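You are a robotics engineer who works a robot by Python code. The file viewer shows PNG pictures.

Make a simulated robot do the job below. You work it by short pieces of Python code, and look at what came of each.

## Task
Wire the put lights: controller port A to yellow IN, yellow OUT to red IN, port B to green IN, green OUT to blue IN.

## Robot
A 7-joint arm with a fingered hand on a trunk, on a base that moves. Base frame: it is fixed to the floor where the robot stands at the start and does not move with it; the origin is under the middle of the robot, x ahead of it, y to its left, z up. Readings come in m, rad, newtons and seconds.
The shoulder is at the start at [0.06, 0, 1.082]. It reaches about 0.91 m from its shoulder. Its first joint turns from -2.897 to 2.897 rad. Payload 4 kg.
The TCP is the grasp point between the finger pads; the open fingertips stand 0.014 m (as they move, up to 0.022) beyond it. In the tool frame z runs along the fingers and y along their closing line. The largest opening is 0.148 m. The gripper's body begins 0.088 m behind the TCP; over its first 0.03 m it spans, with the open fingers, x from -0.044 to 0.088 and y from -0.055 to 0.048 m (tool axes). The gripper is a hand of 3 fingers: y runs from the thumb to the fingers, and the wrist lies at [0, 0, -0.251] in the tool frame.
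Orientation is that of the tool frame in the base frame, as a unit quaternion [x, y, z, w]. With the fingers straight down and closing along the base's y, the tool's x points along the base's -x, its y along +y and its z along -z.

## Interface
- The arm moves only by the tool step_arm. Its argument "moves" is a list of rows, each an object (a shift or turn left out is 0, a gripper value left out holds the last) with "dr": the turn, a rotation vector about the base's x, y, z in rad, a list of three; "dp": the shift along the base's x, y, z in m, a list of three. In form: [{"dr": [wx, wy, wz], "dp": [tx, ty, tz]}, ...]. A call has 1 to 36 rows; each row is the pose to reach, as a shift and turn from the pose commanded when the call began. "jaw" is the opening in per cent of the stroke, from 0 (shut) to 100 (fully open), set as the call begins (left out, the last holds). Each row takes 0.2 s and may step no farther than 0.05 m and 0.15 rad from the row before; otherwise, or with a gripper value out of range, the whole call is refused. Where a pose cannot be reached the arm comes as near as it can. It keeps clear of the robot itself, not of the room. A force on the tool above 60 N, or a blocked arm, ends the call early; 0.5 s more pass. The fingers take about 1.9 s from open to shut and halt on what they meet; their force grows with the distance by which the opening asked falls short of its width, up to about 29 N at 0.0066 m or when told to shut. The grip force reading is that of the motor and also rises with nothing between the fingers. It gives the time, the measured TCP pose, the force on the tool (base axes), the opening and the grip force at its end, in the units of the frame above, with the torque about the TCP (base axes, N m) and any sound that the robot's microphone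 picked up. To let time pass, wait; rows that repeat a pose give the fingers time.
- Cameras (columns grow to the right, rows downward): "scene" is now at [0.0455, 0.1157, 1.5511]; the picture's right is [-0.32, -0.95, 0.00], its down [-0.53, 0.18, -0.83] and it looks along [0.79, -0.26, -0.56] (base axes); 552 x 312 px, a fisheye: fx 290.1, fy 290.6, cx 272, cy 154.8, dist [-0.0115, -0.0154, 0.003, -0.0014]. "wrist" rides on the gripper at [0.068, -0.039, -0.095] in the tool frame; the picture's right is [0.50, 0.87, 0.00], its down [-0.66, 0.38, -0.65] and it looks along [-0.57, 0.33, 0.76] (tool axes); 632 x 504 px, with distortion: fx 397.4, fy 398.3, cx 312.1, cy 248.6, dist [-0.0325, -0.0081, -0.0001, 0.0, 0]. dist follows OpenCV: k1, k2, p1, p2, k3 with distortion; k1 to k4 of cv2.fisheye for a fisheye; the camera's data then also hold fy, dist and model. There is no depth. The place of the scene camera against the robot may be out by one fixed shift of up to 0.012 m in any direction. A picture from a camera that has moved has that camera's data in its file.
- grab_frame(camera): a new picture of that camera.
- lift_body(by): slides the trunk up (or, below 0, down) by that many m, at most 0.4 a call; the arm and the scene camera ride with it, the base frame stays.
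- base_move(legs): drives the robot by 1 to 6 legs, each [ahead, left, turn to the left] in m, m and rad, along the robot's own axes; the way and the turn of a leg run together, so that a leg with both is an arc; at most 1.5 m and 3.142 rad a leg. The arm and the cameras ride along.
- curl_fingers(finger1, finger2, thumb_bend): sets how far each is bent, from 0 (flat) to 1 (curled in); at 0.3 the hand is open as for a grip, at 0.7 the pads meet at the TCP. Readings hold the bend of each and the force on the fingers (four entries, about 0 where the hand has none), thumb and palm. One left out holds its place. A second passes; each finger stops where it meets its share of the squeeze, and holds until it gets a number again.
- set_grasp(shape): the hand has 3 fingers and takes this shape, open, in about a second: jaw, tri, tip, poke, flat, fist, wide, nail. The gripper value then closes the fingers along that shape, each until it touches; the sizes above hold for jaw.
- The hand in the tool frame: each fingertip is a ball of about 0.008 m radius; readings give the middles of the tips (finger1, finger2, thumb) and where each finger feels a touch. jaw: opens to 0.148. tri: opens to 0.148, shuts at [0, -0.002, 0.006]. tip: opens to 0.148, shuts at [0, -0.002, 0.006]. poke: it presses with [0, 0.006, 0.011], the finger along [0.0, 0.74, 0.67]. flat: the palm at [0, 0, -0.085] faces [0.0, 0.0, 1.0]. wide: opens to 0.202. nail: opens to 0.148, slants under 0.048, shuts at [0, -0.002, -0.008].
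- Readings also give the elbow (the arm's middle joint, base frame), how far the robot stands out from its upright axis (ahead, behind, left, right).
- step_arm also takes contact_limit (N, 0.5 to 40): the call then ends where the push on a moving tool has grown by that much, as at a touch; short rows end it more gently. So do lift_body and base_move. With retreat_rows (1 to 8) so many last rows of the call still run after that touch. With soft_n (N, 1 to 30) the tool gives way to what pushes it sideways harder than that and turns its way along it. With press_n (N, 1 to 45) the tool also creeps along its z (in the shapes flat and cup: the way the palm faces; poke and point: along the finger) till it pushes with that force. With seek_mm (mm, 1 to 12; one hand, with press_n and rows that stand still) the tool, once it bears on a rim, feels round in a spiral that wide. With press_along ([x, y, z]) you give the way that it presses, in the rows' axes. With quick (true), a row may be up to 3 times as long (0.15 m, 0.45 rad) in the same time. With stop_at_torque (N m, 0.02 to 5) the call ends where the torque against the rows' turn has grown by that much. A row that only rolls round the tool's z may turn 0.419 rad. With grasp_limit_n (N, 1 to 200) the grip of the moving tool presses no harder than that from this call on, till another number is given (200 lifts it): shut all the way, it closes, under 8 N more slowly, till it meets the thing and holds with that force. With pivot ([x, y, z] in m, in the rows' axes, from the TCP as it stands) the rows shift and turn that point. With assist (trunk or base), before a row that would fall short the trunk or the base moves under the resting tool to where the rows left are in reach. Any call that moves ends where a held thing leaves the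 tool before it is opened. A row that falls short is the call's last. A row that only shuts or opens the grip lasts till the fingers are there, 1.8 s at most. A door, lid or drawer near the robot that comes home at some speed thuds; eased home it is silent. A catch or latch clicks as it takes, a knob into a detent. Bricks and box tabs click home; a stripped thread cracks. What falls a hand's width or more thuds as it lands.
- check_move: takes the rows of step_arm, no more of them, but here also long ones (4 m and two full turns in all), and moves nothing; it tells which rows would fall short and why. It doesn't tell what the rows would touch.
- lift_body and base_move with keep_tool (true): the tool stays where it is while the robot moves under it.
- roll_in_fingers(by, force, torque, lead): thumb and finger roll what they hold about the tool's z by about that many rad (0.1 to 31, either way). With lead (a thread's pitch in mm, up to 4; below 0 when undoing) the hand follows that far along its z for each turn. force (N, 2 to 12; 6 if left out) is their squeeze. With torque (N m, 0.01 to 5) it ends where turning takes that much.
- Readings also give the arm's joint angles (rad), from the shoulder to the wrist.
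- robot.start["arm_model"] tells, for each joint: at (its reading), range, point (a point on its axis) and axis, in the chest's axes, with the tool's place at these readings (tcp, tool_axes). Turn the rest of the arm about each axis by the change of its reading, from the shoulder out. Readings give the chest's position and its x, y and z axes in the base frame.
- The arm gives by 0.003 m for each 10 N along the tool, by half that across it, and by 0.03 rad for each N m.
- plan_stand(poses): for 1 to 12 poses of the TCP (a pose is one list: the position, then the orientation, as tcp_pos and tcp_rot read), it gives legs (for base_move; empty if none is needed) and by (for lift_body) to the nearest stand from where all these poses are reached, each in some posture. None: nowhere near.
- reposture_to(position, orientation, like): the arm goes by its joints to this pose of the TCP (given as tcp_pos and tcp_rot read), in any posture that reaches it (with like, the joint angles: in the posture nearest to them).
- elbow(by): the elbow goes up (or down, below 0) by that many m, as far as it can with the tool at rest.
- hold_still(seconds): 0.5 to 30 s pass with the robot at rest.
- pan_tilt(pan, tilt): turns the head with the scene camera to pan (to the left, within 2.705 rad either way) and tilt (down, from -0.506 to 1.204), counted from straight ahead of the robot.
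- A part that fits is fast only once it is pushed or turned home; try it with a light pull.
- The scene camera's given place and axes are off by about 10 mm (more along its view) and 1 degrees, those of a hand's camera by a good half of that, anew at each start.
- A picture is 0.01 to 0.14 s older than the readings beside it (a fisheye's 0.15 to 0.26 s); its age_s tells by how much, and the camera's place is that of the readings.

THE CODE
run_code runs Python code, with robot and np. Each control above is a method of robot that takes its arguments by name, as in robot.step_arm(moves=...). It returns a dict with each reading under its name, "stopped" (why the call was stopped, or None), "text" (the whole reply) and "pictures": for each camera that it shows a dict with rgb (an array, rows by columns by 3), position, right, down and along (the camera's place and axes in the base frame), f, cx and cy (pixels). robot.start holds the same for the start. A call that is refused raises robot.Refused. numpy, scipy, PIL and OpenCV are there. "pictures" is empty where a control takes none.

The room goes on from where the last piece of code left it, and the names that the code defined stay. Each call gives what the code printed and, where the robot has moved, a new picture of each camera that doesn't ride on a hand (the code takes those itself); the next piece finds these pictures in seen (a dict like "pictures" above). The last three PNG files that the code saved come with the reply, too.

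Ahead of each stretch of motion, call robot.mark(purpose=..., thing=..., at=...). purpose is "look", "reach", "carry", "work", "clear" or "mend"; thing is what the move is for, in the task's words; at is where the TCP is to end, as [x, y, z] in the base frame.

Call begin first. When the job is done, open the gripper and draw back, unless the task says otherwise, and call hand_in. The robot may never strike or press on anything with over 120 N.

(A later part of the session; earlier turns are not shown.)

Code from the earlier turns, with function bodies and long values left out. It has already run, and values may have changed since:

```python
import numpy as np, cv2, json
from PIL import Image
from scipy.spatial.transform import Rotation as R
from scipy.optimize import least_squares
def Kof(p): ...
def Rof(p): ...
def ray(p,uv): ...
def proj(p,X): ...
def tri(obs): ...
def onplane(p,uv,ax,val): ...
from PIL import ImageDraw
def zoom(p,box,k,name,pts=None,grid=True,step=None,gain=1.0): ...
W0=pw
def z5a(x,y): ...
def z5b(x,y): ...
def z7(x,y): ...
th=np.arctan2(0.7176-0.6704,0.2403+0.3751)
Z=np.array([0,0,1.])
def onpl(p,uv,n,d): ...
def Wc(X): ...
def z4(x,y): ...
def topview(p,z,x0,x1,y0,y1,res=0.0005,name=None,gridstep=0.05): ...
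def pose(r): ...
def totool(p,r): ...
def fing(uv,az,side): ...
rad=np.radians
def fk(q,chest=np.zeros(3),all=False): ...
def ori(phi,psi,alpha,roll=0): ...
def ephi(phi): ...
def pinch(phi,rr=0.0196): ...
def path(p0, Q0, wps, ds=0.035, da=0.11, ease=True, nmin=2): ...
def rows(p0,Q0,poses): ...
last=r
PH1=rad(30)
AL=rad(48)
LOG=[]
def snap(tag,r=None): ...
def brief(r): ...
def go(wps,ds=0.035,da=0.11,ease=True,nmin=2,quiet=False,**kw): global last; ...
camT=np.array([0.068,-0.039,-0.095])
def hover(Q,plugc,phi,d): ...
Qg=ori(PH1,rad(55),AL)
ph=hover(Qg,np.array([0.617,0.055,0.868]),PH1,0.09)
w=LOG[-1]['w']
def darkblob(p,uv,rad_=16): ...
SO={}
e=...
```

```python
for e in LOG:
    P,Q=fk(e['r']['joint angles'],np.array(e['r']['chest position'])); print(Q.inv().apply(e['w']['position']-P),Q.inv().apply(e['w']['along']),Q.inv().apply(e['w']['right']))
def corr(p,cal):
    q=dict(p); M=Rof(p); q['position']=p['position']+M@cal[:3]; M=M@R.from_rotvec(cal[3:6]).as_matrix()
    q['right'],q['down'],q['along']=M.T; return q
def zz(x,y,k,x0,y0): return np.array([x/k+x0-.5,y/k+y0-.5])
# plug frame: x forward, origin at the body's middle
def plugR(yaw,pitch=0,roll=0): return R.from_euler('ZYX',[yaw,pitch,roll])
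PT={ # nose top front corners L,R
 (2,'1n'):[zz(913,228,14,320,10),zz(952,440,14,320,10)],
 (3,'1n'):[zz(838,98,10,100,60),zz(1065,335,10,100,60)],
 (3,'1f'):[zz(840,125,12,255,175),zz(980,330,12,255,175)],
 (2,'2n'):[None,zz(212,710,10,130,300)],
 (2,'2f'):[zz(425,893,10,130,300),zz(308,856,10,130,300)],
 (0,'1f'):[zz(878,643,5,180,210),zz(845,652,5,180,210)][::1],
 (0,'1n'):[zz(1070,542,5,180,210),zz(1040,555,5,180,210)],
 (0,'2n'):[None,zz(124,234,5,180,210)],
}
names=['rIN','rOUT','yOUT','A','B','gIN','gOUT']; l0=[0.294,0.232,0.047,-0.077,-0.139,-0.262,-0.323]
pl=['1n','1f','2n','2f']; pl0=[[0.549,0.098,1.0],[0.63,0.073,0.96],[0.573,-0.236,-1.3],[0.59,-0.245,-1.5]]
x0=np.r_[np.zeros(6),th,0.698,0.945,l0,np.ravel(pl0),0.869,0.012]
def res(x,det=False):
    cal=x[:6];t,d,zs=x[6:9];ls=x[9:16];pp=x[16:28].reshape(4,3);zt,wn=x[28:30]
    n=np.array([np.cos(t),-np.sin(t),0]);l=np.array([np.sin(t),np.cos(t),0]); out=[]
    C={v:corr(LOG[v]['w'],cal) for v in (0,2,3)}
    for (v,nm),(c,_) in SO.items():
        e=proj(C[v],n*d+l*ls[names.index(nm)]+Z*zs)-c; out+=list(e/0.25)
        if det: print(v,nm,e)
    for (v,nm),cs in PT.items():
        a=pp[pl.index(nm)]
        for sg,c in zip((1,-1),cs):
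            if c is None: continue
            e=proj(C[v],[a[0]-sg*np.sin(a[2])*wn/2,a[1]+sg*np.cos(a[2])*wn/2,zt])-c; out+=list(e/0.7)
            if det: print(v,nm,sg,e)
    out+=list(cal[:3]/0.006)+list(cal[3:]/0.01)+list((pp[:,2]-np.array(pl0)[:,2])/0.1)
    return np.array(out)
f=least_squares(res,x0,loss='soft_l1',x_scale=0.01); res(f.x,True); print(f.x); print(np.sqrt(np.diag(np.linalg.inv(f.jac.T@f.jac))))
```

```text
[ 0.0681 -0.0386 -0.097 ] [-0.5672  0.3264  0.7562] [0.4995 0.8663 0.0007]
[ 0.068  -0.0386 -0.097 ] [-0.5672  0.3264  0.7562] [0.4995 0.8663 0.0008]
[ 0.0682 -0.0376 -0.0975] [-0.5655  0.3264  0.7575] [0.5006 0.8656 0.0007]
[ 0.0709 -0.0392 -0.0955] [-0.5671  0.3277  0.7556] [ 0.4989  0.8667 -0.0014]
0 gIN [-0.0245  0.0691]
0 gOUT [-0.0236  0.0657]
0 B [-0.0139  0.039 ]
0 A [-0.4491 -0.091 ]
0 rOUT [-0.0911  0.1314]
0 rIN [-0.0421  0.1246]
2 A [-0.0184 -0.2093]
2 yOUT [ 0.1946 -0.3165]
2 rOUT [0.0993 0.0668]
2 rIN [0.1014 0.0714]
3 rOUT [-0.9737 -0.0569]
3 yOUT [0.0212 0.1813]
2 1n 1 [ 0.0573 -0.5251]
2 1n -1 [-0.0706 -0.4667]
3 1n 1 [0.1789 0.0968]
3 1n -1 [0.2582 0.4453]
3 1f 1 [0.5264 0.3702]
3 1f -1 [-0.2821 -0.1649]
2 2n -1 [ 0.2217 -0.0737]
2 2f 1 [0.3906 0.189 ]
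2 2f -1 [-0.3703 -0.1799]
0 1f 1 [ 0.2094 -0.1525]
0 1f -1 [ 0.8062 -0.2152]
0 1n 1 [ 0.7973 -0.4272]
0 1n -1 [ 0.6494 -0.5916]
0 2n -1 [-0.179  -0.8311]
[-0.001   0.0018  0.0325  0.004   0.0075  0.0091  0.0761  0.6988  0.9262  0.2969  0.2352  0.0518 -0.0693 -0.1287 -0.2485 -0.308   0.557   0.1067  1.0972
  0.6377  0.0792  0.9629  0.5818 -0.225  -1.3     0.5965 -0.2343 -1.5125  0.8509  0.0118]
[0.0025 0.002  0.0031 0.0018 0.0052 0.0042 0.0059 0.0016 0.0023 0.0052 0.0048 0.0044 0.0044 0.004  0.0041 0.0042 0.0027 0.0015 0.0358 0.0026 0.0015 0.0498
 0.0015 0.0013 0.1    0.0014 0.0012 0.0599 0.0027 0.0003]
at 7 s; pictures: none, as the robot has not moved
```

```python
from scipy.ndimage import map_coordinates, gaussian_filter
def radial_edge(p,c,angs,r0,r1,ch=None):
    im=p['rgb'].astype(float); g=gaussian_filter(im[...,2] if ch is None else ch,0.7); out=[]
    for a in angs:
        t=np.arange(r0,r1,0.1); d=np.array([np.cos(rad(a)),np.sin(rad(a))])
        v=map_coordinates(g,[c[1]+t*d[1],c[0]+t*d[0]],order=3,prefilter=False); gv=-np.gradient(v)
        out.append(np.array(c)+t[np.argmax(gv)]*d)
    return np.array(out)
w=LOG[3]['w']
E_th=radial_edge(w,(205,155),np.arange(-80,60,10),28,44)
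E_f1=radial_edge(w,(392,155),np.arange(120,245,10),28,46)
E_f2=radial_edge(w,(300,278),np.r_[np.arange(-60,-5,8)],24,38)
E_f2b=radial_edge(LOG[2]['w'],(300,278),np.r_[np.arange(-165,-10,10)],24,38)
E_f2o=radial_edge(W0,(302,373),np.r_[np.arange(-150,-25,10)],18,32)
allE=np.r_[E_th,E_f1,E_f2,E_f2b]
zoom(w,(160,100,440,330),4,'a.png',pts=allE)
def toolcam(cal):
    p={'position':np.array([0.068,-0.039,-0.095]),'right':np.array([0.5,0.866,0]),'down':np.array([-0.6547,0.378,-0.6547]),'along':np.array([-0.567,0.3273,0.756])}
    q=dict(W0);q.update(p);return corr(q,cal)
def tipc(az,r_,z=0.006): return np.array([r_*np.cos(rad(az)),r_*np.sin(rad(az)),z])
TIPE=[(E_th,tipc(270,0.0266)),(E_f1,tipc(30,0.0266)),(E_f2b,tipc(150,0.0266)),(E_f2o,tipc(150,0.082))]
def tipres(cal,rho):
    c=toolcam(cal);o=[]
    for E,t in TIPE:
        d=ray(c,E); o+=list(np.linalg.norm(np.cross(d,t-c['position']),axis=1)-rho)
    return np.array(o)
f2=least_squares(lambda x: np.r_[tipres(x[:6],x[6])/0.0003,x[3:6]/0.007],np.r_[0,0,0.02,0,0,0,0.009],x_scale=0.01)
print(f2.x,np.round(tipres(f2.x[:6],f2.x[6])*1e3,2))
```

```text
[ 0.003   0.0014  0.0235 -0.0298  0.0024 -0.0004  0.0094] [ 0.44  0.39  0.37  0.28  0.15  0.07 -0.05 -0.09 -0.19  0.05  0.1   0.1  -0.02 -0.24 -0.45 -0.27 -0.02  0.17  0.3   0.23  0.28 -0.32 -0.1   0.08  0.3   0.61
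  0.69 -0.4   0.53 -0.54 -0.67 -0.15 -0.92 -0.7  -0.77 -0.78 -0.8  -1.06 -0.32 -0.17  0.07  0.2   0.13 -0.99  3.17 -0.41 -0.83  0.16  0.51  0.58  0.58  0.28
  0.2  -0.68  0.48  0.45]
at 7 s; pictures: a.png
```

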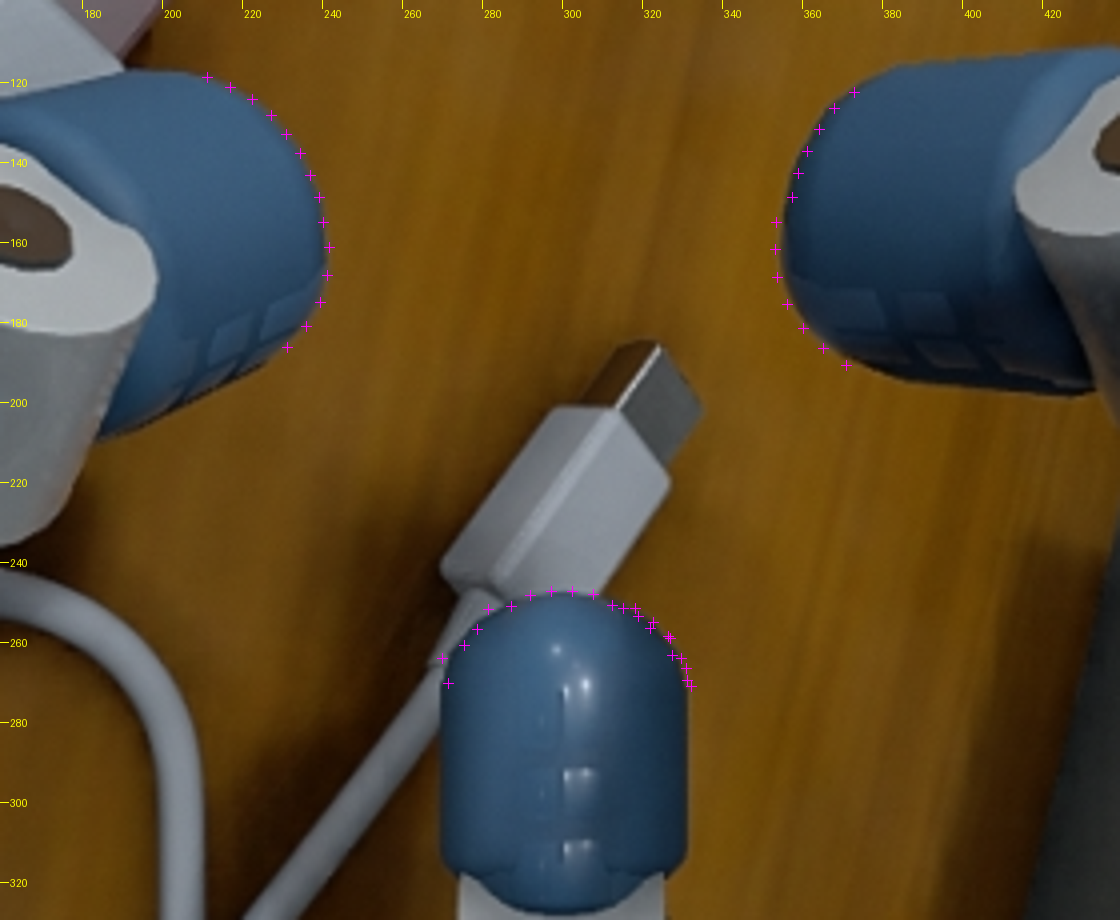

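```python
from scipy.spatial import ConvexHull
_d=np.array([[np.cos(a)*np.cos(b),np.sin(a)*np.cos(b),np.sin(b)] for a in np.linspace(0,np.pi/2,4) for b in np.linspace(0,np.pi/2,4)])
_s=np.array([[i,j,k] for i in(1,-1) for j in(1,-1) for k in(1,-1)])
def rbox(c,h,rr): return (np.array(c)+(_s[:,None,:]*((np.array(h)-rr)+rr*_d)[None])).reshape(-1,3)
DIM=np.array([0.027,0.0155,0.0115,0.012,0.0118,0.0065,0.0015,0.0006]) # L W T nl nw nt rb rn
def parts(D):
    L,W,T,nl,nw,nt,rb,rn=D
    a=np.linspace(0,2*np.pi,12,endpoint=False)
    rel=np.r_[np.c_[np.full(12,-L/2),0.0048*np.cos(a),0.0048*np.sin(a)],np.c_[np.full(12,-L/2-0.03),0.003*np.cos(a),0.003*np.sin(a)]]
    return [rbox([0,0,0],[L/2,W/2,T/2],rb),rbox([L/2+nl/2-0.001,0,0],[nl/2+0.001,nw/2,nt/2],rn),rel]
def plugpts(cam,pp,D):
    Rm=plugR(*pp[3:6]).as_matrix()
    return [proj(cam,P@Rm.T+pp[:3]) for P in parts(D)]
def hull(u): return u[ConvexHull(u).vertices]
def inside(H,x): return cv2.pointPolygonTest(H.astype(np.float32).reshape(-1,1,2),(float(x[0]),float(x[1])),True)
def sm(p):
    if '_sm' not in p: p['_sm']=[gaussian_filter(p['rgb'][...,i].astype(float),0.6) for i in range(3)]
    return p['_sm']
def edge_at(p,x,n,rng,mode='any'):
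    t=np.arange(-rng-1,rng+1.01,0.25); S=sm(p)
    v=np.array([map_coordinates(c,[x[1]+t*n[1],x[0]+t*n[0]],order=1,mode='nearest') for c in S])
    v=gaussian_filter(v,(0,1.2),mode='nearest'); g=np.gradient(v,axis=1)*4
    if mode=='any': m=np.linalg.norm(g,axis=0)
    elif mode=='bright': m=-(0.25*g[0]+0.45*g[1]+0.3*g[2])*1.7
    elif mode=='dark': m=g.mean(0)*1.7
    mm=m*np.exp(-0.5*(t/(1.5*rng))**2); i=4+np.argmax(mm[4:-4])
    den=m[i-1]-2*m[i]+m[i+1]; o=0.5*(m[i-1]-m[i+1])/den if den<-1e-6 else 9
    if abs(o)>1: return None
    return x+(t[i]+0.25*o)*n,m[i],v[:,0],v[:,-1]
def plugedges(p,cam,pp,D,rng=2.5,excl=(),step=1.5,use=(0,1)):
    U=plugpts(cam,pp,D); H=[hull(u) for u in U]; out=[]
    back=plugR(*pp[3:6]).inv().apply(cam['position']-pp[:3])[0]<D[0]/2
    for k in use:
        h=H[k]; hc=np.r_[h,h[:1]]; seg=np.diff(hc,axis=0); ln=np.linalg.norm(seg,axis=1); cs=np.r_[0,np.cumsum(ln)]
        for s_ in np.arange(0,cs[-1],step):
            i=np.searchsorted(cs,s_,side='right')-1
            if ln[i]<3: continue
            x=hc[i]+seg[i]*(s_-cs[i])/ln[i]; n=np.array([seg[i][1],-seg[i][0]])/ln[i]
            if n@(x-h.mean(0))<0: n=-n
            if not(3<x[0]<628 and 3<x[1]<500): continue
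            if k==1 and inside(H[0],x)>-2: continue
            if k==0 and not back and inside(H[1],x)>-2: continue
            if inside(H[2],x)>-2: continue
            if any(inside(np.array(E,float),x)>0 for E in excl): continue
            o=edge_at(p,x,n,rng,'any' if (k==1 or inside(H[1],x)>-2) else 'bright')
            if o is None or o[1]<5: continue
            if o[2][2]-o[2][0]>32 and o[2][2]>1.5*o[2][0]: continue
            out.append((k,*o[0],*n))
    return np.array(out)
def plugres(E,cam,pp,D):
    U=plugpts(cam,pp,D); o=np.zeros(len(E))
    for k in (0,1):
        m=E[:,0]==k
        if m.any(): o[m]=(E[m,1:3]*E[m,3:5]).sum(1)-(U[k]@E[m,3:5].T).max(0)
    return o
def overlay(p,cam,pp,D,E=None,k=None,pad=14,size=520,gain=1.4):
    U=plugpts(cam,pp,D); a=np.r_[U[0],U[1]]; c=(a.max(0)+a.min(0))/2; h=int((a.max(0)-a.min(0)).max()/2+pad)
    box=(int(c[0])-h,int(c[1])-h,int(c[0])+h,int(c[1])+h); k=k or max(2,size//(2*h))
    im=zoom(p,box,k,None,gain=gain); d=ImageDraw.Draw(im)
    T=lambda u:((u[0]-box[0]+.5)*k,(u[1]-box[1]+.5)*k)
    for u,col in zip(U[:2],((255,0,0),(0,255,0))):
        hh=hull(u); d.line([T(v) for v in np.r_[hh,hh[:1]]],fill=col)
    if E is not None:
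        for e_ in E: X,Y=T(e_[1:3]); d.ellipse([X-1,Y-1,X+1,Y+1],fill=(0,255,255))
    return im
def sheet(ims,name,cols=3):
    W_=max(i.width for i in ims);H_=max(i.height for i in ims); o=Image.new('RGB',(W_*min(cols,len(ims)),H_*((len(ims)+cols-1)//cols)))
    for j,i in enumerate(ims): o.paste(i,((j%cols)*W_,(j//cols)*H_))
    o.save(name)
cal=f.x[:6].copy(); zb=f.x[28]-0.009
PP={}
for nm,a in zip(pl,f.x[16:28].reshape(4,3)):
    PP[nm]=np.array([a[0]-0.0255*np.cos(a[2]),a[1]-0.0255*np.sin(a[2]),zb+0.00575,a[2],0,0])
VP=[(3,'1f'),(3,'1n'),(2,'1n'),(2,'2n'),(2,'2f'),(0,'1f'),(0,'1n'),(0,'2n')]
sheet([overlay(LOG[v]['w'],corr(LOG[v]['w'],cal),PP[n],DIM,size=400) for v,n in VP],'a.png',4)
```

```text
at 7 s; pictures: a.png
```

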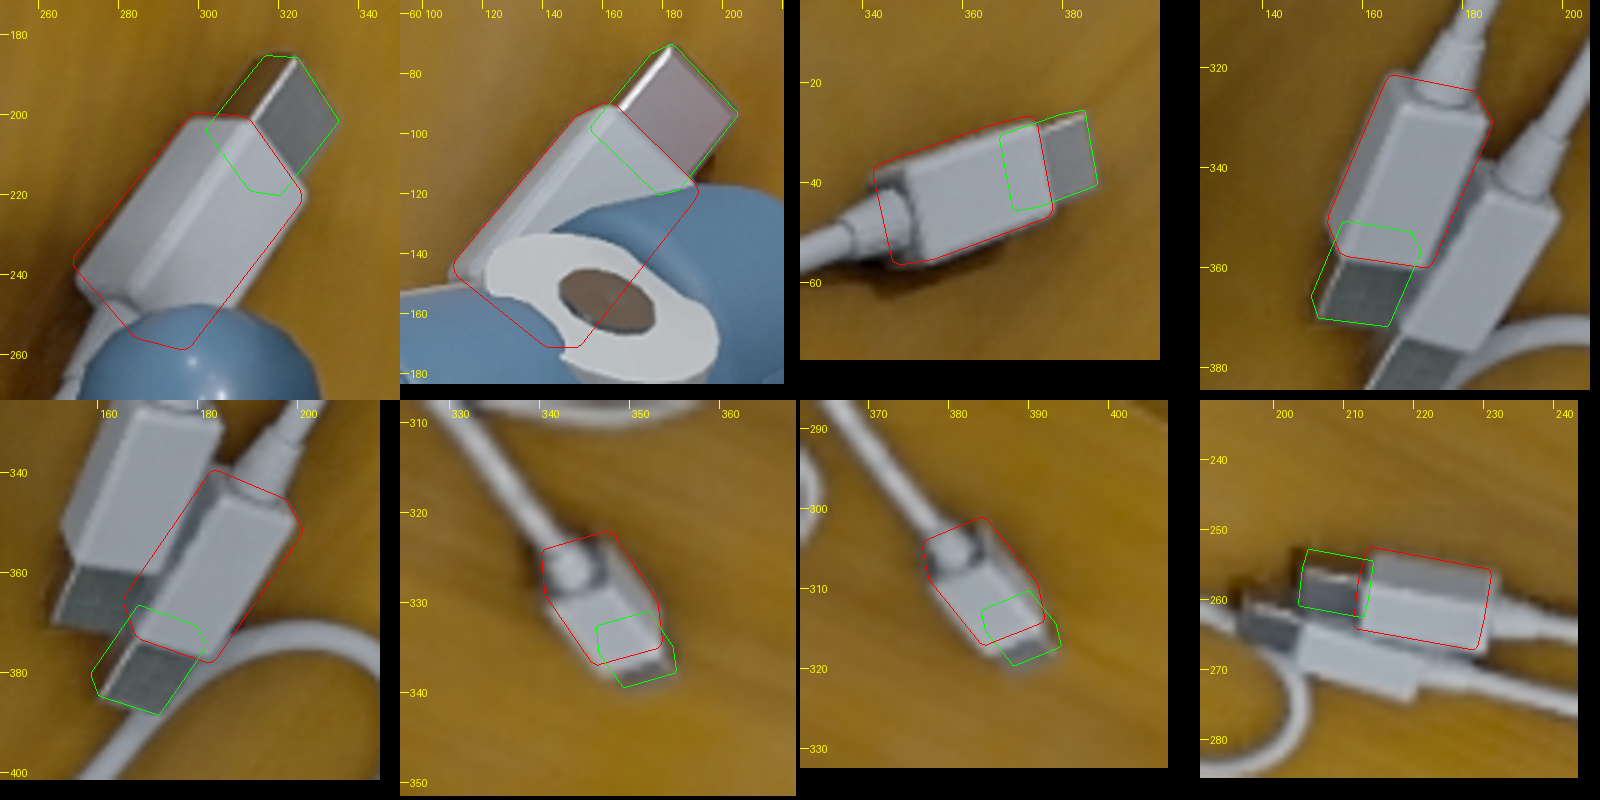

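```python
def shiftcam(c,d):
    q=dict(c); q['position']=c['position']+d[:3]; M=R.from_rotvec(d[3:6]).as_matrix()@Rof(c); q['right'],q['down'],q['along']=M.T; return q
EX={(3,'1f'):[[(262,247),(340,244),(340,300),(262,300)]],(3,'1n'):[[(100,149),(120,148),(125,130),(150,122),(186,113),(215,108),(215,200),(100,200)]],
    (2,'2n'):[[(186,335),(200,340),(180,385),(160,385),(167,362),(174,357)]],(2,'2f'):[[(187,335),(185,343),(168,372),(160,368),(170,335)],[(190,368),(192,380),(172,395),(172,385)]],(0,'2n'):[[(195,262),(225,265),(225,280),(195,280)]]}
VP=[(3,'1f'),(3,'1n'),(2,'1n'),(2,'2n'),(2,'2f'),(0,'1f'),(0,'1n'),(0,'2n')]
views=[0,2,3]
X={'cal':cal.copy(),'dv':np.zeros(18),'wall':f.x[6:9].copy(),'ls':f.x[9:16].copy(),'sz':np.array([0.014,0.009]),'zb':np.array([zb]),'pp':np.array([PP[n][[0,1,3]] for n in pl]).ravel(),'D':DIM.copy(),'tip':np.array([0.009,0,0])}
def pack(X): return np.concatenate([np.ravel(v) for v in X.values()])
def unpack(x,X):
    o={};i=0
    for k,v in X.items(): o[k]=x[i:i+np.size(v)].reshape(np.shape(v)); i+=np.size(v)
    return o
def cams(Y): return {v:shiftcam(corr(LOG[v]['w'],Y['cal']),Y['dv'][6*i:6*i+6]) for i,v in enumerate(views)}
def ppof(Y,n): a=Y['pp'].reshape(-1,3)[pl.index(n)]; return np.array([a[0],a[1],Y['zb'][0]+Y['D'][2]/2,a[2],0,0])
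E_f2b=E_f2b[[1,2,3,4,5,6,7,8,9,10,11,12,13,14]]
def bres(x):
    Y=unpack(x,X);C=cams(Y);t,d,zs=Y['wall'];n=np.array([np.cos(t),-np.sin(t),0]);l=np.array([np.sin(t),np.cos(t),0]);o=[]
    for (v,nm),(c,cn) in SO.items():
        c0=n*d+l*Y['ls'][names.index(nm)]+Z*zs
        u=proj(C[v],[c0+a*l*Y['sz'][0]/2+b*Z*Y['sz'][1]/2 for a,b in((1,1),(1,-1),(-1,-1),(-1,1))])
        o+=list((proj(C[v],c0)-c)/0.2)
        if v>0 and nm!='A':
            for i in range(4):
                e=u[(i+1)%4]-u[i]; nn=np.array([e[1],-e[0]])/np.linalg.norm(e); nn*=np.sign(nn@(u[i]-u.mean(0)))
                o.append((np.percentile((cn-c)@nn,88)-(u[i]-u.mean(0))@nn)/0.4)
    for (v,nm),E in ED.items(): o+=list(plugres(E,C[v],ppof(Y,nm),Y['D'])/(0.8 if v else 1.2))
    c=toolcam(Y['cal'])
    for E,t_ in TIPE:
        tt=t_+[0,0,Y['tip'][1]]+Y['tip'][2]*np.r_[t_[:2]/np.linalg.norm(t_[:2]),0]
        o+=list((np.linalg.norm(np.cross(ray(c,E),tt-c['position']),axis=1)-Y['tip'][0])/0.001)
    o+=list(Y['cal']/[.006,.006,.03,.01,.01,.01])+list(Y['dv']/np.tile([.001]*3+[.0015]*3,3))+list(Y['tip'][1:]/0.002)+list((Y['D'][6:]-[0.0015,0.0006])/0.0003)
    return np.array(o)
for it in range(3):
    C=cams(X); ED={(v,n):plugedges(LOG[v]['w'],C[v],ppof(X,n),X['D'],rng=2.5 if v else 1.5,excl=EX.get((v,n),())) for v,n in VP}
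    fb=least_squares(bres,pack(X),loss='soft_l1',x_scale=0.003,max_nfev=25); X=unpack(fb.x,X); print(fb.cost)
sd=unpack(np.sqrt(np.diag(np.linalg.pinv(fb.jac.T@fb.jac))),X)
for k in X: print(k,X[k],'\n   +-',sd[k])
C=cams(X); sheet([overlay(LOG[v]['w'],C[v],ppof(X,n),X['D'],ED[(v,n)],size=400) for v,n in VP],'a.png',4)
```

```text
85.3408383835891
85.59877239549324
87.51578011120694
cal [ 0.0035  0.0059  0.0162  0.0054 -0.0007  0.0014] 
   +- [0.0004 0.0012 0.0022 0.0019 0.0025 0.0033]
dv [-0.0003  0.0001  0.0003  0.0004 -0.0001  0.0003 -0.      0.0007 -0.0001  0.0006  0.0009 -0.0004  0.0009 -0.0013 -0.0002 -0.0006 -0.0002  0.0007] 
   +- [0.001  0.001  0.001  0.0014 0.0014 0.0012 0.0008 0.001  0.0007 0.0012 0.0016 0.0012 0.0011 0.0013 0.0008 0.0013 0.0015 0.0015]
wall [0.0609 0.6916 0.9411] 
   +- [0.0055 0.0019 0.0022]
ls [ 0.2789  0.2188  0.0383 -0.0819 -0.142  -0.2623 -0.3224] 
   +- [0.0053 0.0048 0.004  0.0037 0.0037 0.0038 0.0039]
sz [0.013  0.0091] 
   +- [0.0002 0.0002]
zb [0.8584] 
   +- [0.0025]
pp [ 0.5369  0.0787  1.0899  0.6146  0.0535  1.0355  0.5678 -0.203  -1.2447  0.5869 -0.2108 -1.4567] 
   +- [0.0017 0.0017 0.0048 0.0019 0.0016 0.0068 0.0016 0.0013 0.0125 0.0017 0.0013 0.0268]
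D [ 0.0276  0.0149  0.0122  0.0111  0.0104  0.0087  0.0014 -0.    ] 
   +- [0.0003 0.0002 0.0004 0.001  0.002  0.0021 0.0003 0.001 ]
tip [0.0103 0.0002 0.0021] 
   +- [0.0005 0.0016 0.0008]
at 7 s; pictures: a.png
```

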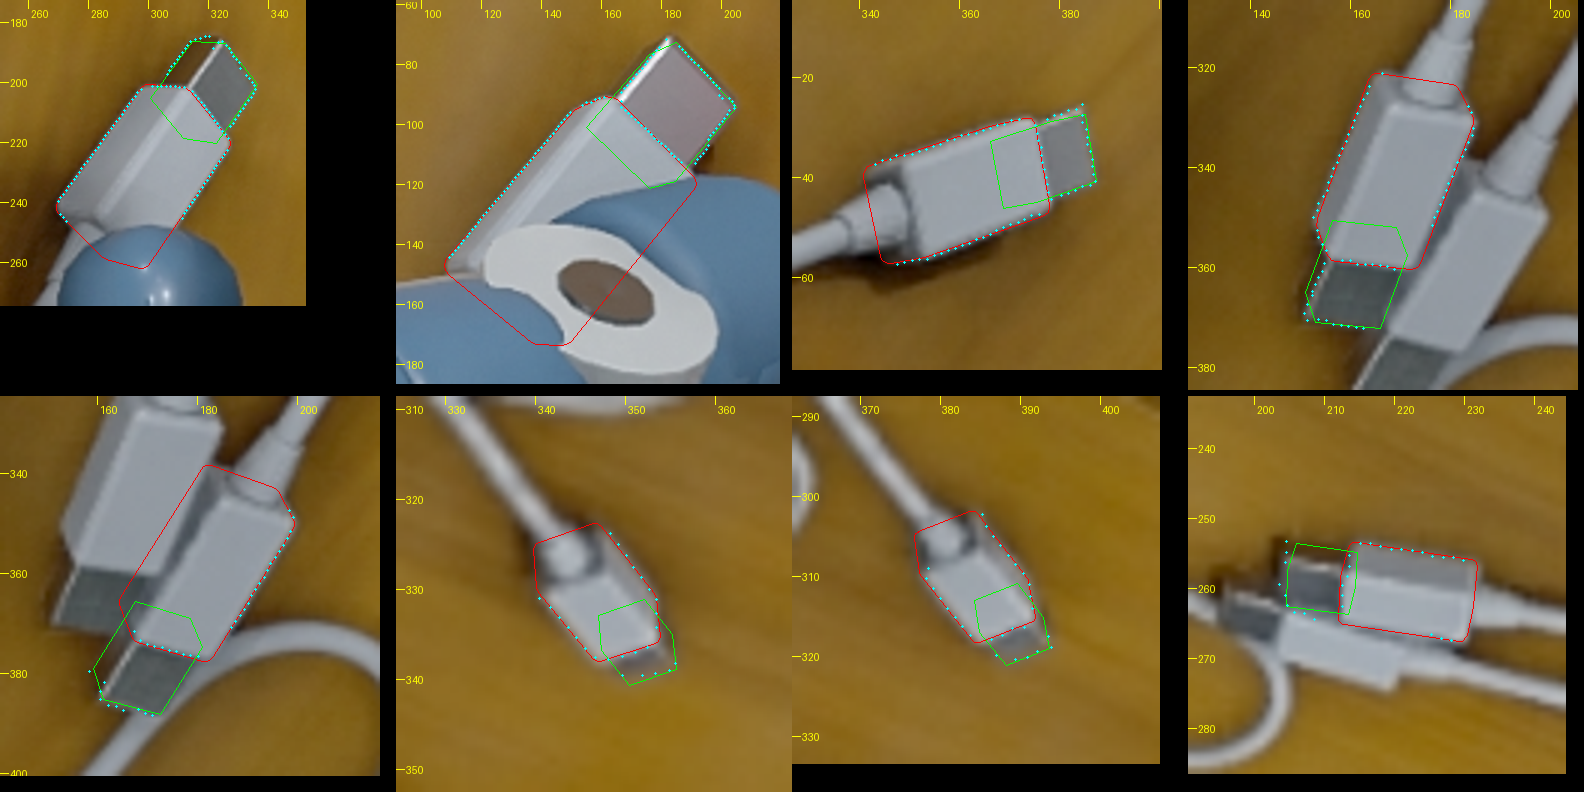

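```python
X['D']=np.array([0.028,0.015,0.012,0.012,0.012,0.008,0.0015,0.001])
_b=bres
def bres2(x):
    Y=unpack(x,X); ls=Y['ls']
    return np.r_[_b(x),(Y['D'][7]-0.001)/0.00005,(np.array([ls[0]-ls[1],ls[3]-ls[4],ls[5]-ls[6]])-(ls[1]-ls[6])/9)/0.0002]
for it in range(3):
    C=cams(X); ED={(v,n):plugedges(LOG[v]['w'],C[v],ppof(X,n),X['D'],rng=2.0 if v else 1.5,excl=EX.get((v,n),())) for v,n in VP}
    fb=least_squares(bres2,pack(X),loss='soft_l1',x_scale=0.003,max_nfev=60,diff_step=None); X=unpack(fb.x,X); print(fb.cost,fb.status)
for k in X: print(k,X[k])
C=cams(X); sheet([overlay(LOG[v]['w'],C[v],ppof(X,n),X['D'],ED[(v,n)],size=520) for v,n in VP[:3]],'a.png',3)
CT=toolcam(X['cal'])
for hw in (0.008,0.0095):
    print(hw,'f1(0.6) DIP',fing((449,133),np.radians(30),-hw),'PIP',fing((586,189),np.radians(30),-hw))
    print('th(0.68) DIP',fing((221.5,181.5),np.radians(270),hw),'PIP',fing((61,206),np.radians(270),hw),'th(0.6) DIP',fing((162,156),np.radians(270),hw))
print('half width from f2',(327-274)/2/397.4*((tipc(150,0.042,-0.008)-CT['position'])@CT['along']))
```

```text
57.079414497657496 2
62.013690784833386 2
61.860181759777106 2
cal [0.0035 0.0058 0.0161 0.0056 0.0001 0.0009]
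dv [-0.0002  0.0002  0.0003  0.0004 -0.0003  0.0002 -0.0003  0.0008 -0.0002  0.0005  0.0009 -0.0005  0.0006 -0.0014 -0.0001 -0.0004 -0.0003  0.0009]
wall [0.0606 0.691  0.9414]
ls [ 0.2788  0.2186  0.0383 -0.0819 -0.142  -0.2621 -0.3222]
sz [0.013 0.009]
zb [0.8587]
pp [ 0.5364  0.0787  1.0983  0.6142  0.0536  1.0341  0.5675 -0.2027 -1.2193  0.586  -0.2101 -1.4168]
D [0.0276 0.0147 0.0123 0.0115 0.0115 0.0089 0.0014 0.001 ]
tip [0.0103 0.0003 0.0022]
0.008 f1(0.6) DIP [ 0.0421 -0.0081] PIP [ 0.0538 -0.0391]
th(0.68) DIP [ 0.0231 -0.0117] PIP [ 0.0449 -0.0368] th(0.6) DIP [ 0.0361 -0.0124]
0.0095 f1(0.6) DIP [ 0.0418 -0.0107] PIP [ 0.0532 -0.0407]
th(0.68) DIP [ 0.0233 -0.014 ] PIP [ 0.0444 -0.0383] th(0.6) DIP [ 0.0359 -0.0147]
half width from f2 0.008557063054264657
at 7 s; pictures: a.png
```

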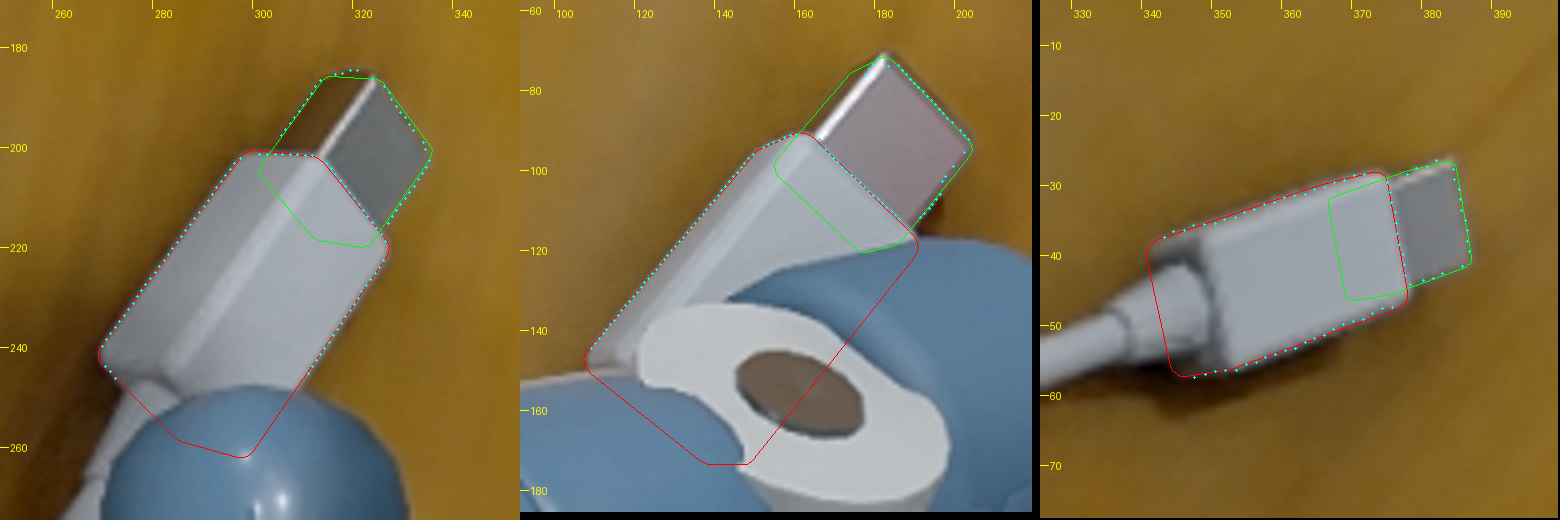

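```python
CAL=X['cal'].copy(); DIM=np.array([0.0277,0.0148,0.0121,0.0116,0.0117,0.0083,0.0014,0.001])
CT=toolcam(CAL)
def inhand(phi,al,back=0.006,dz=0.003):
    Q=ori(phi,0,al); Qi=Q.inv()
    c=pinch(phi,0.0179)+Qi.apply([DIM[0]/2-back,0,-dz]); return np.r_[c,Qi.as_euler('ZYX')]
ims=[]
for al in (rad(48),rad(55)):
    im=overlay(LOG[3]['w'],CT,inhand(PH1,al),DIM,pad=60,k=3); d=ImageDraw.Draw(im)
    U=plugpts(CT,inhand(PH1,al),DIM); a=np.r_[U[0],U[1]]; c=(a.max(0)+a.min(0))/2; h=int((a.max(0)-a.min(0)).max()/2+60)
    for az,r_ in ((30,0.014),(30,0.010),(150,0.020),(270,0.020)):
        t=tipc(az,r_); u=proj(CT,t); rr=0.0103/np.linalg.norm(t-CT['position'])*397*3; u=(u-[int(c[0])-h,int(c[1])-h]+.5)*3
        d.ellipse([u[0]-rr,u[1]-rr,u[0]+rr,u[1]+rr],outline=(255,255,0))
    ims.append(im)
sheet(ims,'a.png')
```

```text
at 7 s; pictures: a.png
```

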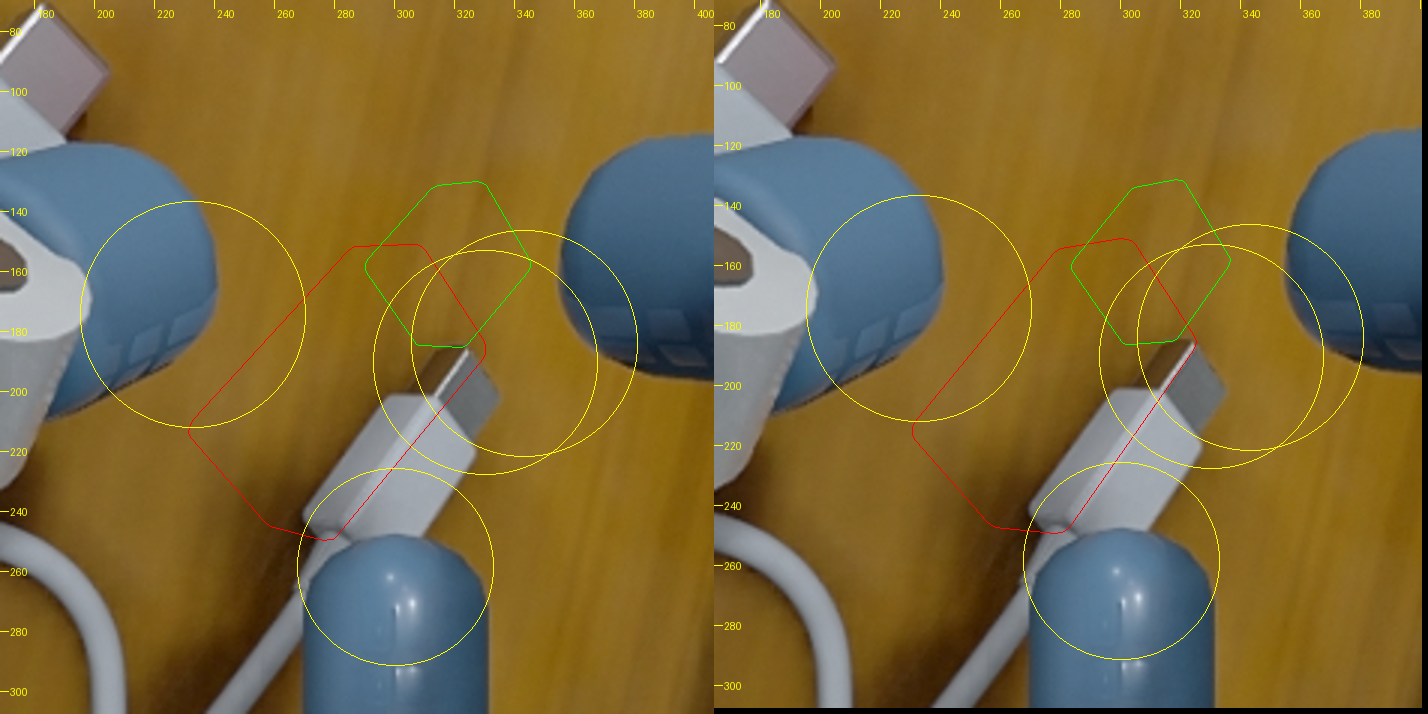

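```python
def toolfromcam(c):
    Mt=Rof(CT); Mw=Rof(c); Q=R.from_matrix(Mw@Mt.T); return c['position']-Q.apply(CT['position']),Q
def camat(p,Q):
    q=dict(CT); q['position']=p+Q.apply(CT['position'])
    for k in ('right','down','along'): q[k]=Q.apply(CT[k])
    return q
C=cams(X)
for v in views:
    a,Qa=toolfromcam(C[v]); b,Qb=toolfromcam(corr(LOG[v]['w'],CAL)); t,Qt=pose(LOG[v]['r']); print(v,'bundle-tcp',(a-t)*1e3,'cam-tcp',(b-t)*1e3,np.degrees((Qa*Qt.inv()).as_rotvec()))
EST=toolfromcam(C[3])
def go(wps,ds=0.035,da=0.11,ease=True,nmin=2,quiet=False,extra=0,**kw):
    global last,EST
    p0,Q0=EST; m0,M0=pose(last); ps=path(p0,Q0,wps,ds,da,ease,nmin); ps+= [ps[-1]]*extra
    last=robot.step_arm(moves=rows(p0,Q0,ps),**kw)
    p,Q=pose(last)
    if not quiet: brief(last)
    print('rows',len(ps),'read-target mm',np.round((p-ps[-1][0])*1e3,1),'deg',np.round(np.degrees((Q*ps[-1][1].inv()).as_rotvec()),2),last['stopped'])
    EST=ps[-1] if not last['stopped'] else (p,Q)
    return last
ZB=X['zb'][0]
def graspPose(pp,phi,h,back=0.006,al=None):
    Q=ori(phi,pp[3],al or AL); f_=np.array([np.cos(pp[3]),np.sin(pp[3]),0])
    c=pp[:3]-f_*(DIM[0]/2-back); c[2]=h
    return c-Q.apply(pinch(phi,0.0179)),Q
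pp=ppof(X,'1f')
pa,Qa=graspPose(pp,PH1,ZB+0.032); pb,_=graspPose(pp,PH1,ZB+0.020)
robot.mark(purpose='reach',thing='cable plug for controller port A',at=[float(v) for v in graspPose(pp,PH1,ZB+0.009)[0]])
go([(pa+[-0.005,0,0.006],Qa),(pb,Qa)],ds=0.025,jaw=18)
e=snap('over1f'); print(toolfromcam(corr(e['w'],CAL))[0]-EST[0])
sheet([overlay(e['w'],camat(*EST),pp,DIM,pad=90,k=4)],'a.png')
```

```text
0 bundle-tcp [ 0.5437 -0.3633  1.9084] cam-tcp [ 0.7671 -0.5788  1.5852] [-0.0048 -0.0211  0.0729]
2 bundle-tcp [ 0.7602 -1.3277  0.1027] cam-tcp [ 1.1218 -2.1879  0.3168] [-0.1077  0.0701  0.293 ]
3 bundle-tcp [ 0.4851  0.8699 -0.0347] cam-tcp [-0.1376  2.207   0.0578] [-0.0755  0.0712 -0.0216]
stopped None
clock 8.7
tcp_pos [0.6103, 0.0461, 0.8888]
tcp_rot [0.65, 0.642, 0.394, -0.1]
wrist_force [0.1, -0.6, 0.0]
wrist_torque [0.0, -0.02, 0.0]
finger_gap 0.0262
finger_force 0.0
bend [0.63, 0.63, 0.63]
finger forces [0.0, 0.0, 0.1, 0.1, 0.0, 0.0]
fingertips [[0.0177, 0.0112, 0.0069], [-0.0177, 0.0107, 0.0062], [0.0, -0.0211, 0.0053]]
joint angles [0.134, 0.75, -0.141, 1.798, 1.374, 0.901, -1.304]
elbow [0.3124, -0.0404, 1.3053]
chest position [0.0005, -0.0007, 1.0803]
* joints allow a turn about the tool's z of [4.189, -1.745]
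rows 4 read-target mm [-0.7 -2.1 -0.6] deg [-0.18 -0.24 -0.09] None
[0.001  0.0002 0.0012]
at 9 s; pictures: scene, a.png
```

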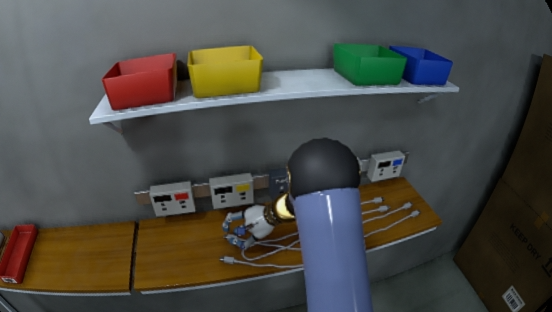

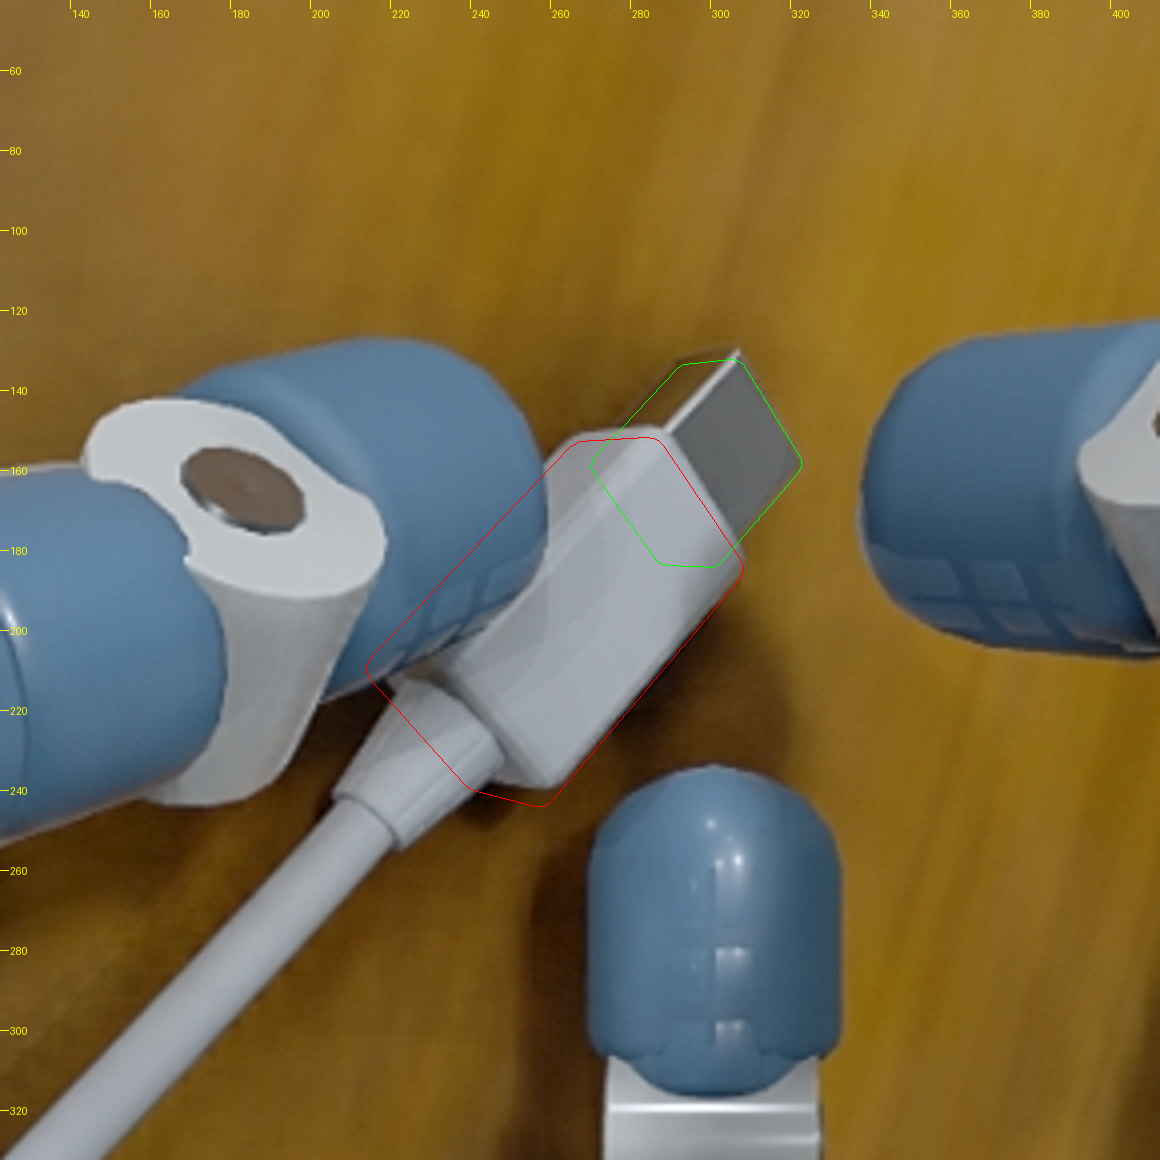

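```python
def fitplug(p,cam,pp0,sig,excl=(),D=None,rngs=(4,2.5,1.5),extra=None):
    D=DIM if D is None else D; pp=pp0.copy(); sig=np.array(sig,float)
    for rg in rngs:
        E=plugedges(p,cam,pp,D,rng=rg,excl=excl)
        fn=lambda x: np.r_[plugres(E,cam,x,D)/0.8,(x-pp0)/sig,extra(x) if extra else []]
        f=least_squares(fn,pp,loss='soft_l1',x_scale=[.001]*3+[.02]*3); pp=f.x
    print('fit n',len(E),'rms',np.round(np.sqrt(np.mean(plugres(E,cam,pp,D)**2)),2),'d mm',np.round((pp-pp0)[:3]*1e3,2),'deg',np.round(np.degrees(pp-pp0)[3:],1),'sd',np.round(np.sqrt(np.diag(np.linalg.inv(f.jac.T@f.jac)))*np.r_[[1e3]*3,[57.3]*3],2))
    return pp,E
exT=[[(150,120),(240,120),(262,155),(262,190),(245,205),(205,222),(150,230)]]
cam=camat(*EST)
pp2,E=fitplug(e['w'],cam,pp,[.003,.003,.003,.05,.003,.003],excl=exT)
print(pp2)
Ef=plugedges(e['w'],cam,pp2,DIM,rng=2,excl=exT)
ff=least_squares(lambda x: np.r_[plugres(Ef,cam,np.r_[x[:4],0,0],x[4:])/0.8,(x[4:]-DIM)/0.0004,(x[2]-pp[2])/0.001],np.r_[pp2[:4],DIM],x_scale=0.001); print(ff.x)
sheet([overlay(e['w'],cam,pp2,DIM,E,k=6),overlay(e['w'],cam,np.r_[ff.x[:4],0,0],ff.x[4:],None,k=6)],'a.png')
```

```text
fit n 130 rms 0.44 d mm [ 1.04  1.24 -1.39] deg [0.  0.2 0. ] sd [0.35 0.1  0.48 0.26 0.26 0.18]
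[0.6153 0.0548 0.8634 1.0349 0.0028 0.0007]
[0.6146 0.0548 0.8644 1.0248 0.0276 0.0147 0.0121 0.0112 0.0121 0.0079 0.0014 0.0011]
at 9 s; pictures: a.png
```

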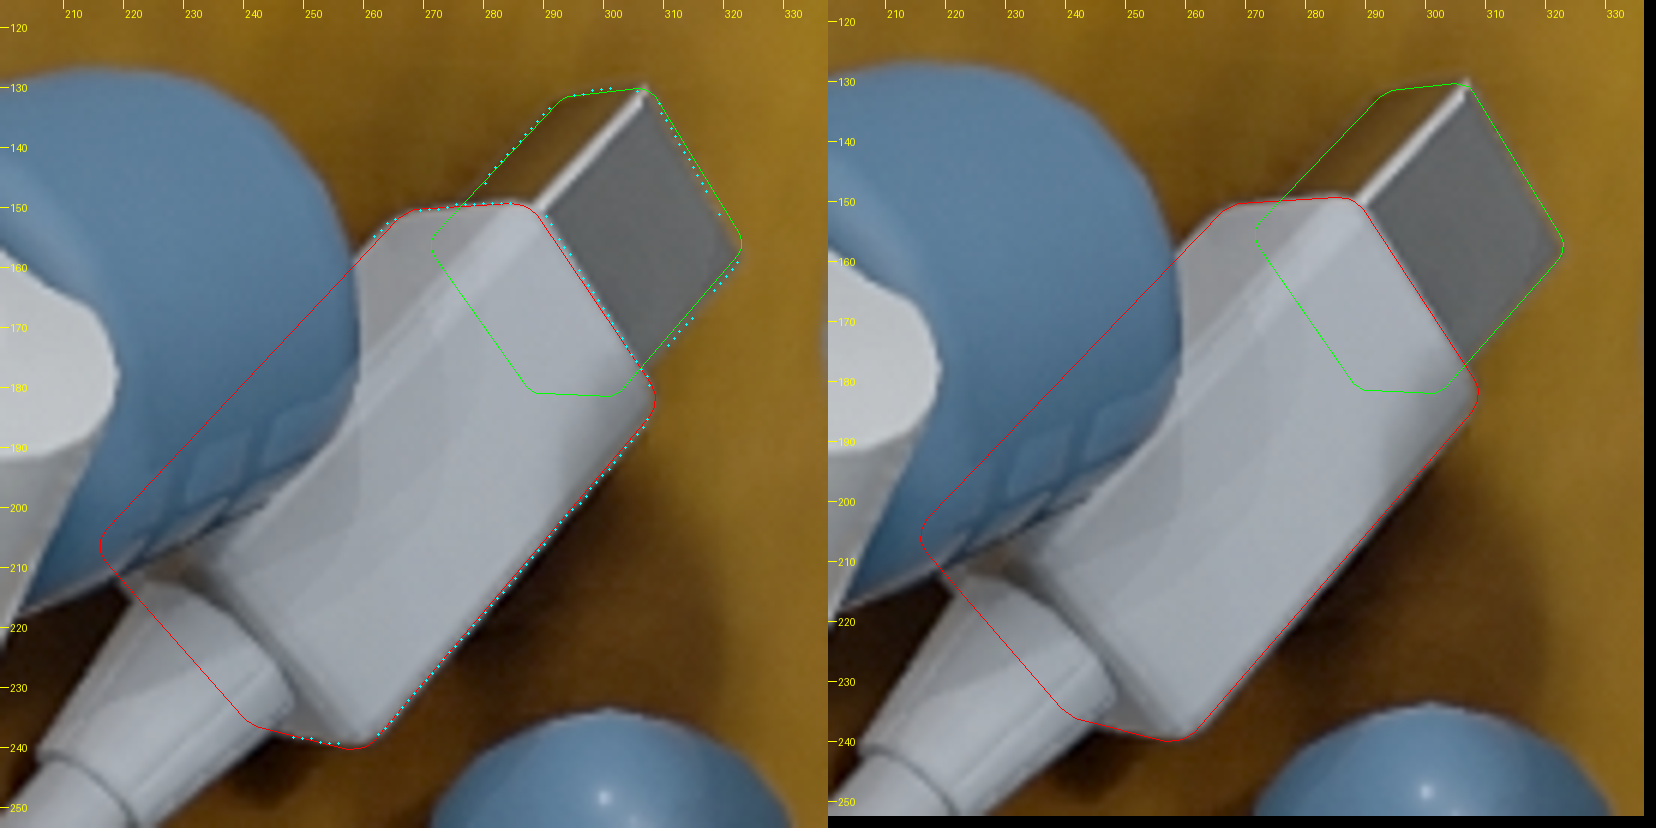

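```python
DIM=ff.x[4:].copy(); pp=np.r_[ff.x[:4],0,0]
pc,Qc=graspPose(pp,PH1,ZB+0.005)
E0=EST; r0=last
go([(np.r_[pc[:2],EST[0][2]-0.004],Qc),(pc,Qc)],ds=0.003,ease=False,contact_limit=2.5)
e=snap('touch1f'); print('cam-derived',toolfromcam(corr(e['w'],CAL))[0],'read',EST[0])
print('pinch height over bench',(EST[0]+EST[1].apply(pinch(PH1,0.0213)))[2]-ZB)
sheet([overlay(e['w'],camat(*EST),pp,DIM,pad=70,k=4)],'a.png')
```

```text
stopped stopped in row 5: the force on the tool changed by as much as was asked; the commanded pose now lies on the row's line, as far along as the tool got
clock 10.2
tcp_pos [0.6126, 0.0484, 0.8811]
tcp_rot [0.654, 0.638, 0.394, -0.098]
wrist_force [-0.1, -0.1, 0.7]
wrist_torque [-0.01, 0.0, 0.01]
finger_gap 0.0264
finger_force 0.1
bend [0.63, 0.63, 0.63]
finger forces [0.0, 0.0, 0.0, 0.0, 1.2, 0.1]
fingertips [[0.0177, 0.0112, 0.0069], [-0.0177, 0.0107, 0.0062], [0.0, -0.02, 0.0052]]
joint angles [0.136, 0.77, -0.131, 1.796, 1.396, 0.883, -1.323]
elbow [0.3164, -0.0378, 1.3009]
chest position [0.0006, -0.0007, 1.0803]
* touch [None, None, [-0.0056, -0.0227, 0.0153]]
* joints allow a turn about the tool's z of [4.189, -1.745]
* stopped in row 5 the force on the tool changed by as much as was asked; the commanded pose now lies on the row's line, as far along as the tool got
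rows 6 read-target mm [ 1.2 -1.1  6.7] deg [-0.19 -0.16 -0.24] stopped in row 5: the force on the tool changed by as much as was asked; the commanded pose now lies on the row's line, as far along as the tool got
cam-derived [0.6135 0.0486 0.8812] read [0.6126 0.0484 0.8811]
pinch height over bench 0.010473312165016568
at 10 s; pictures: scene, a.png
```

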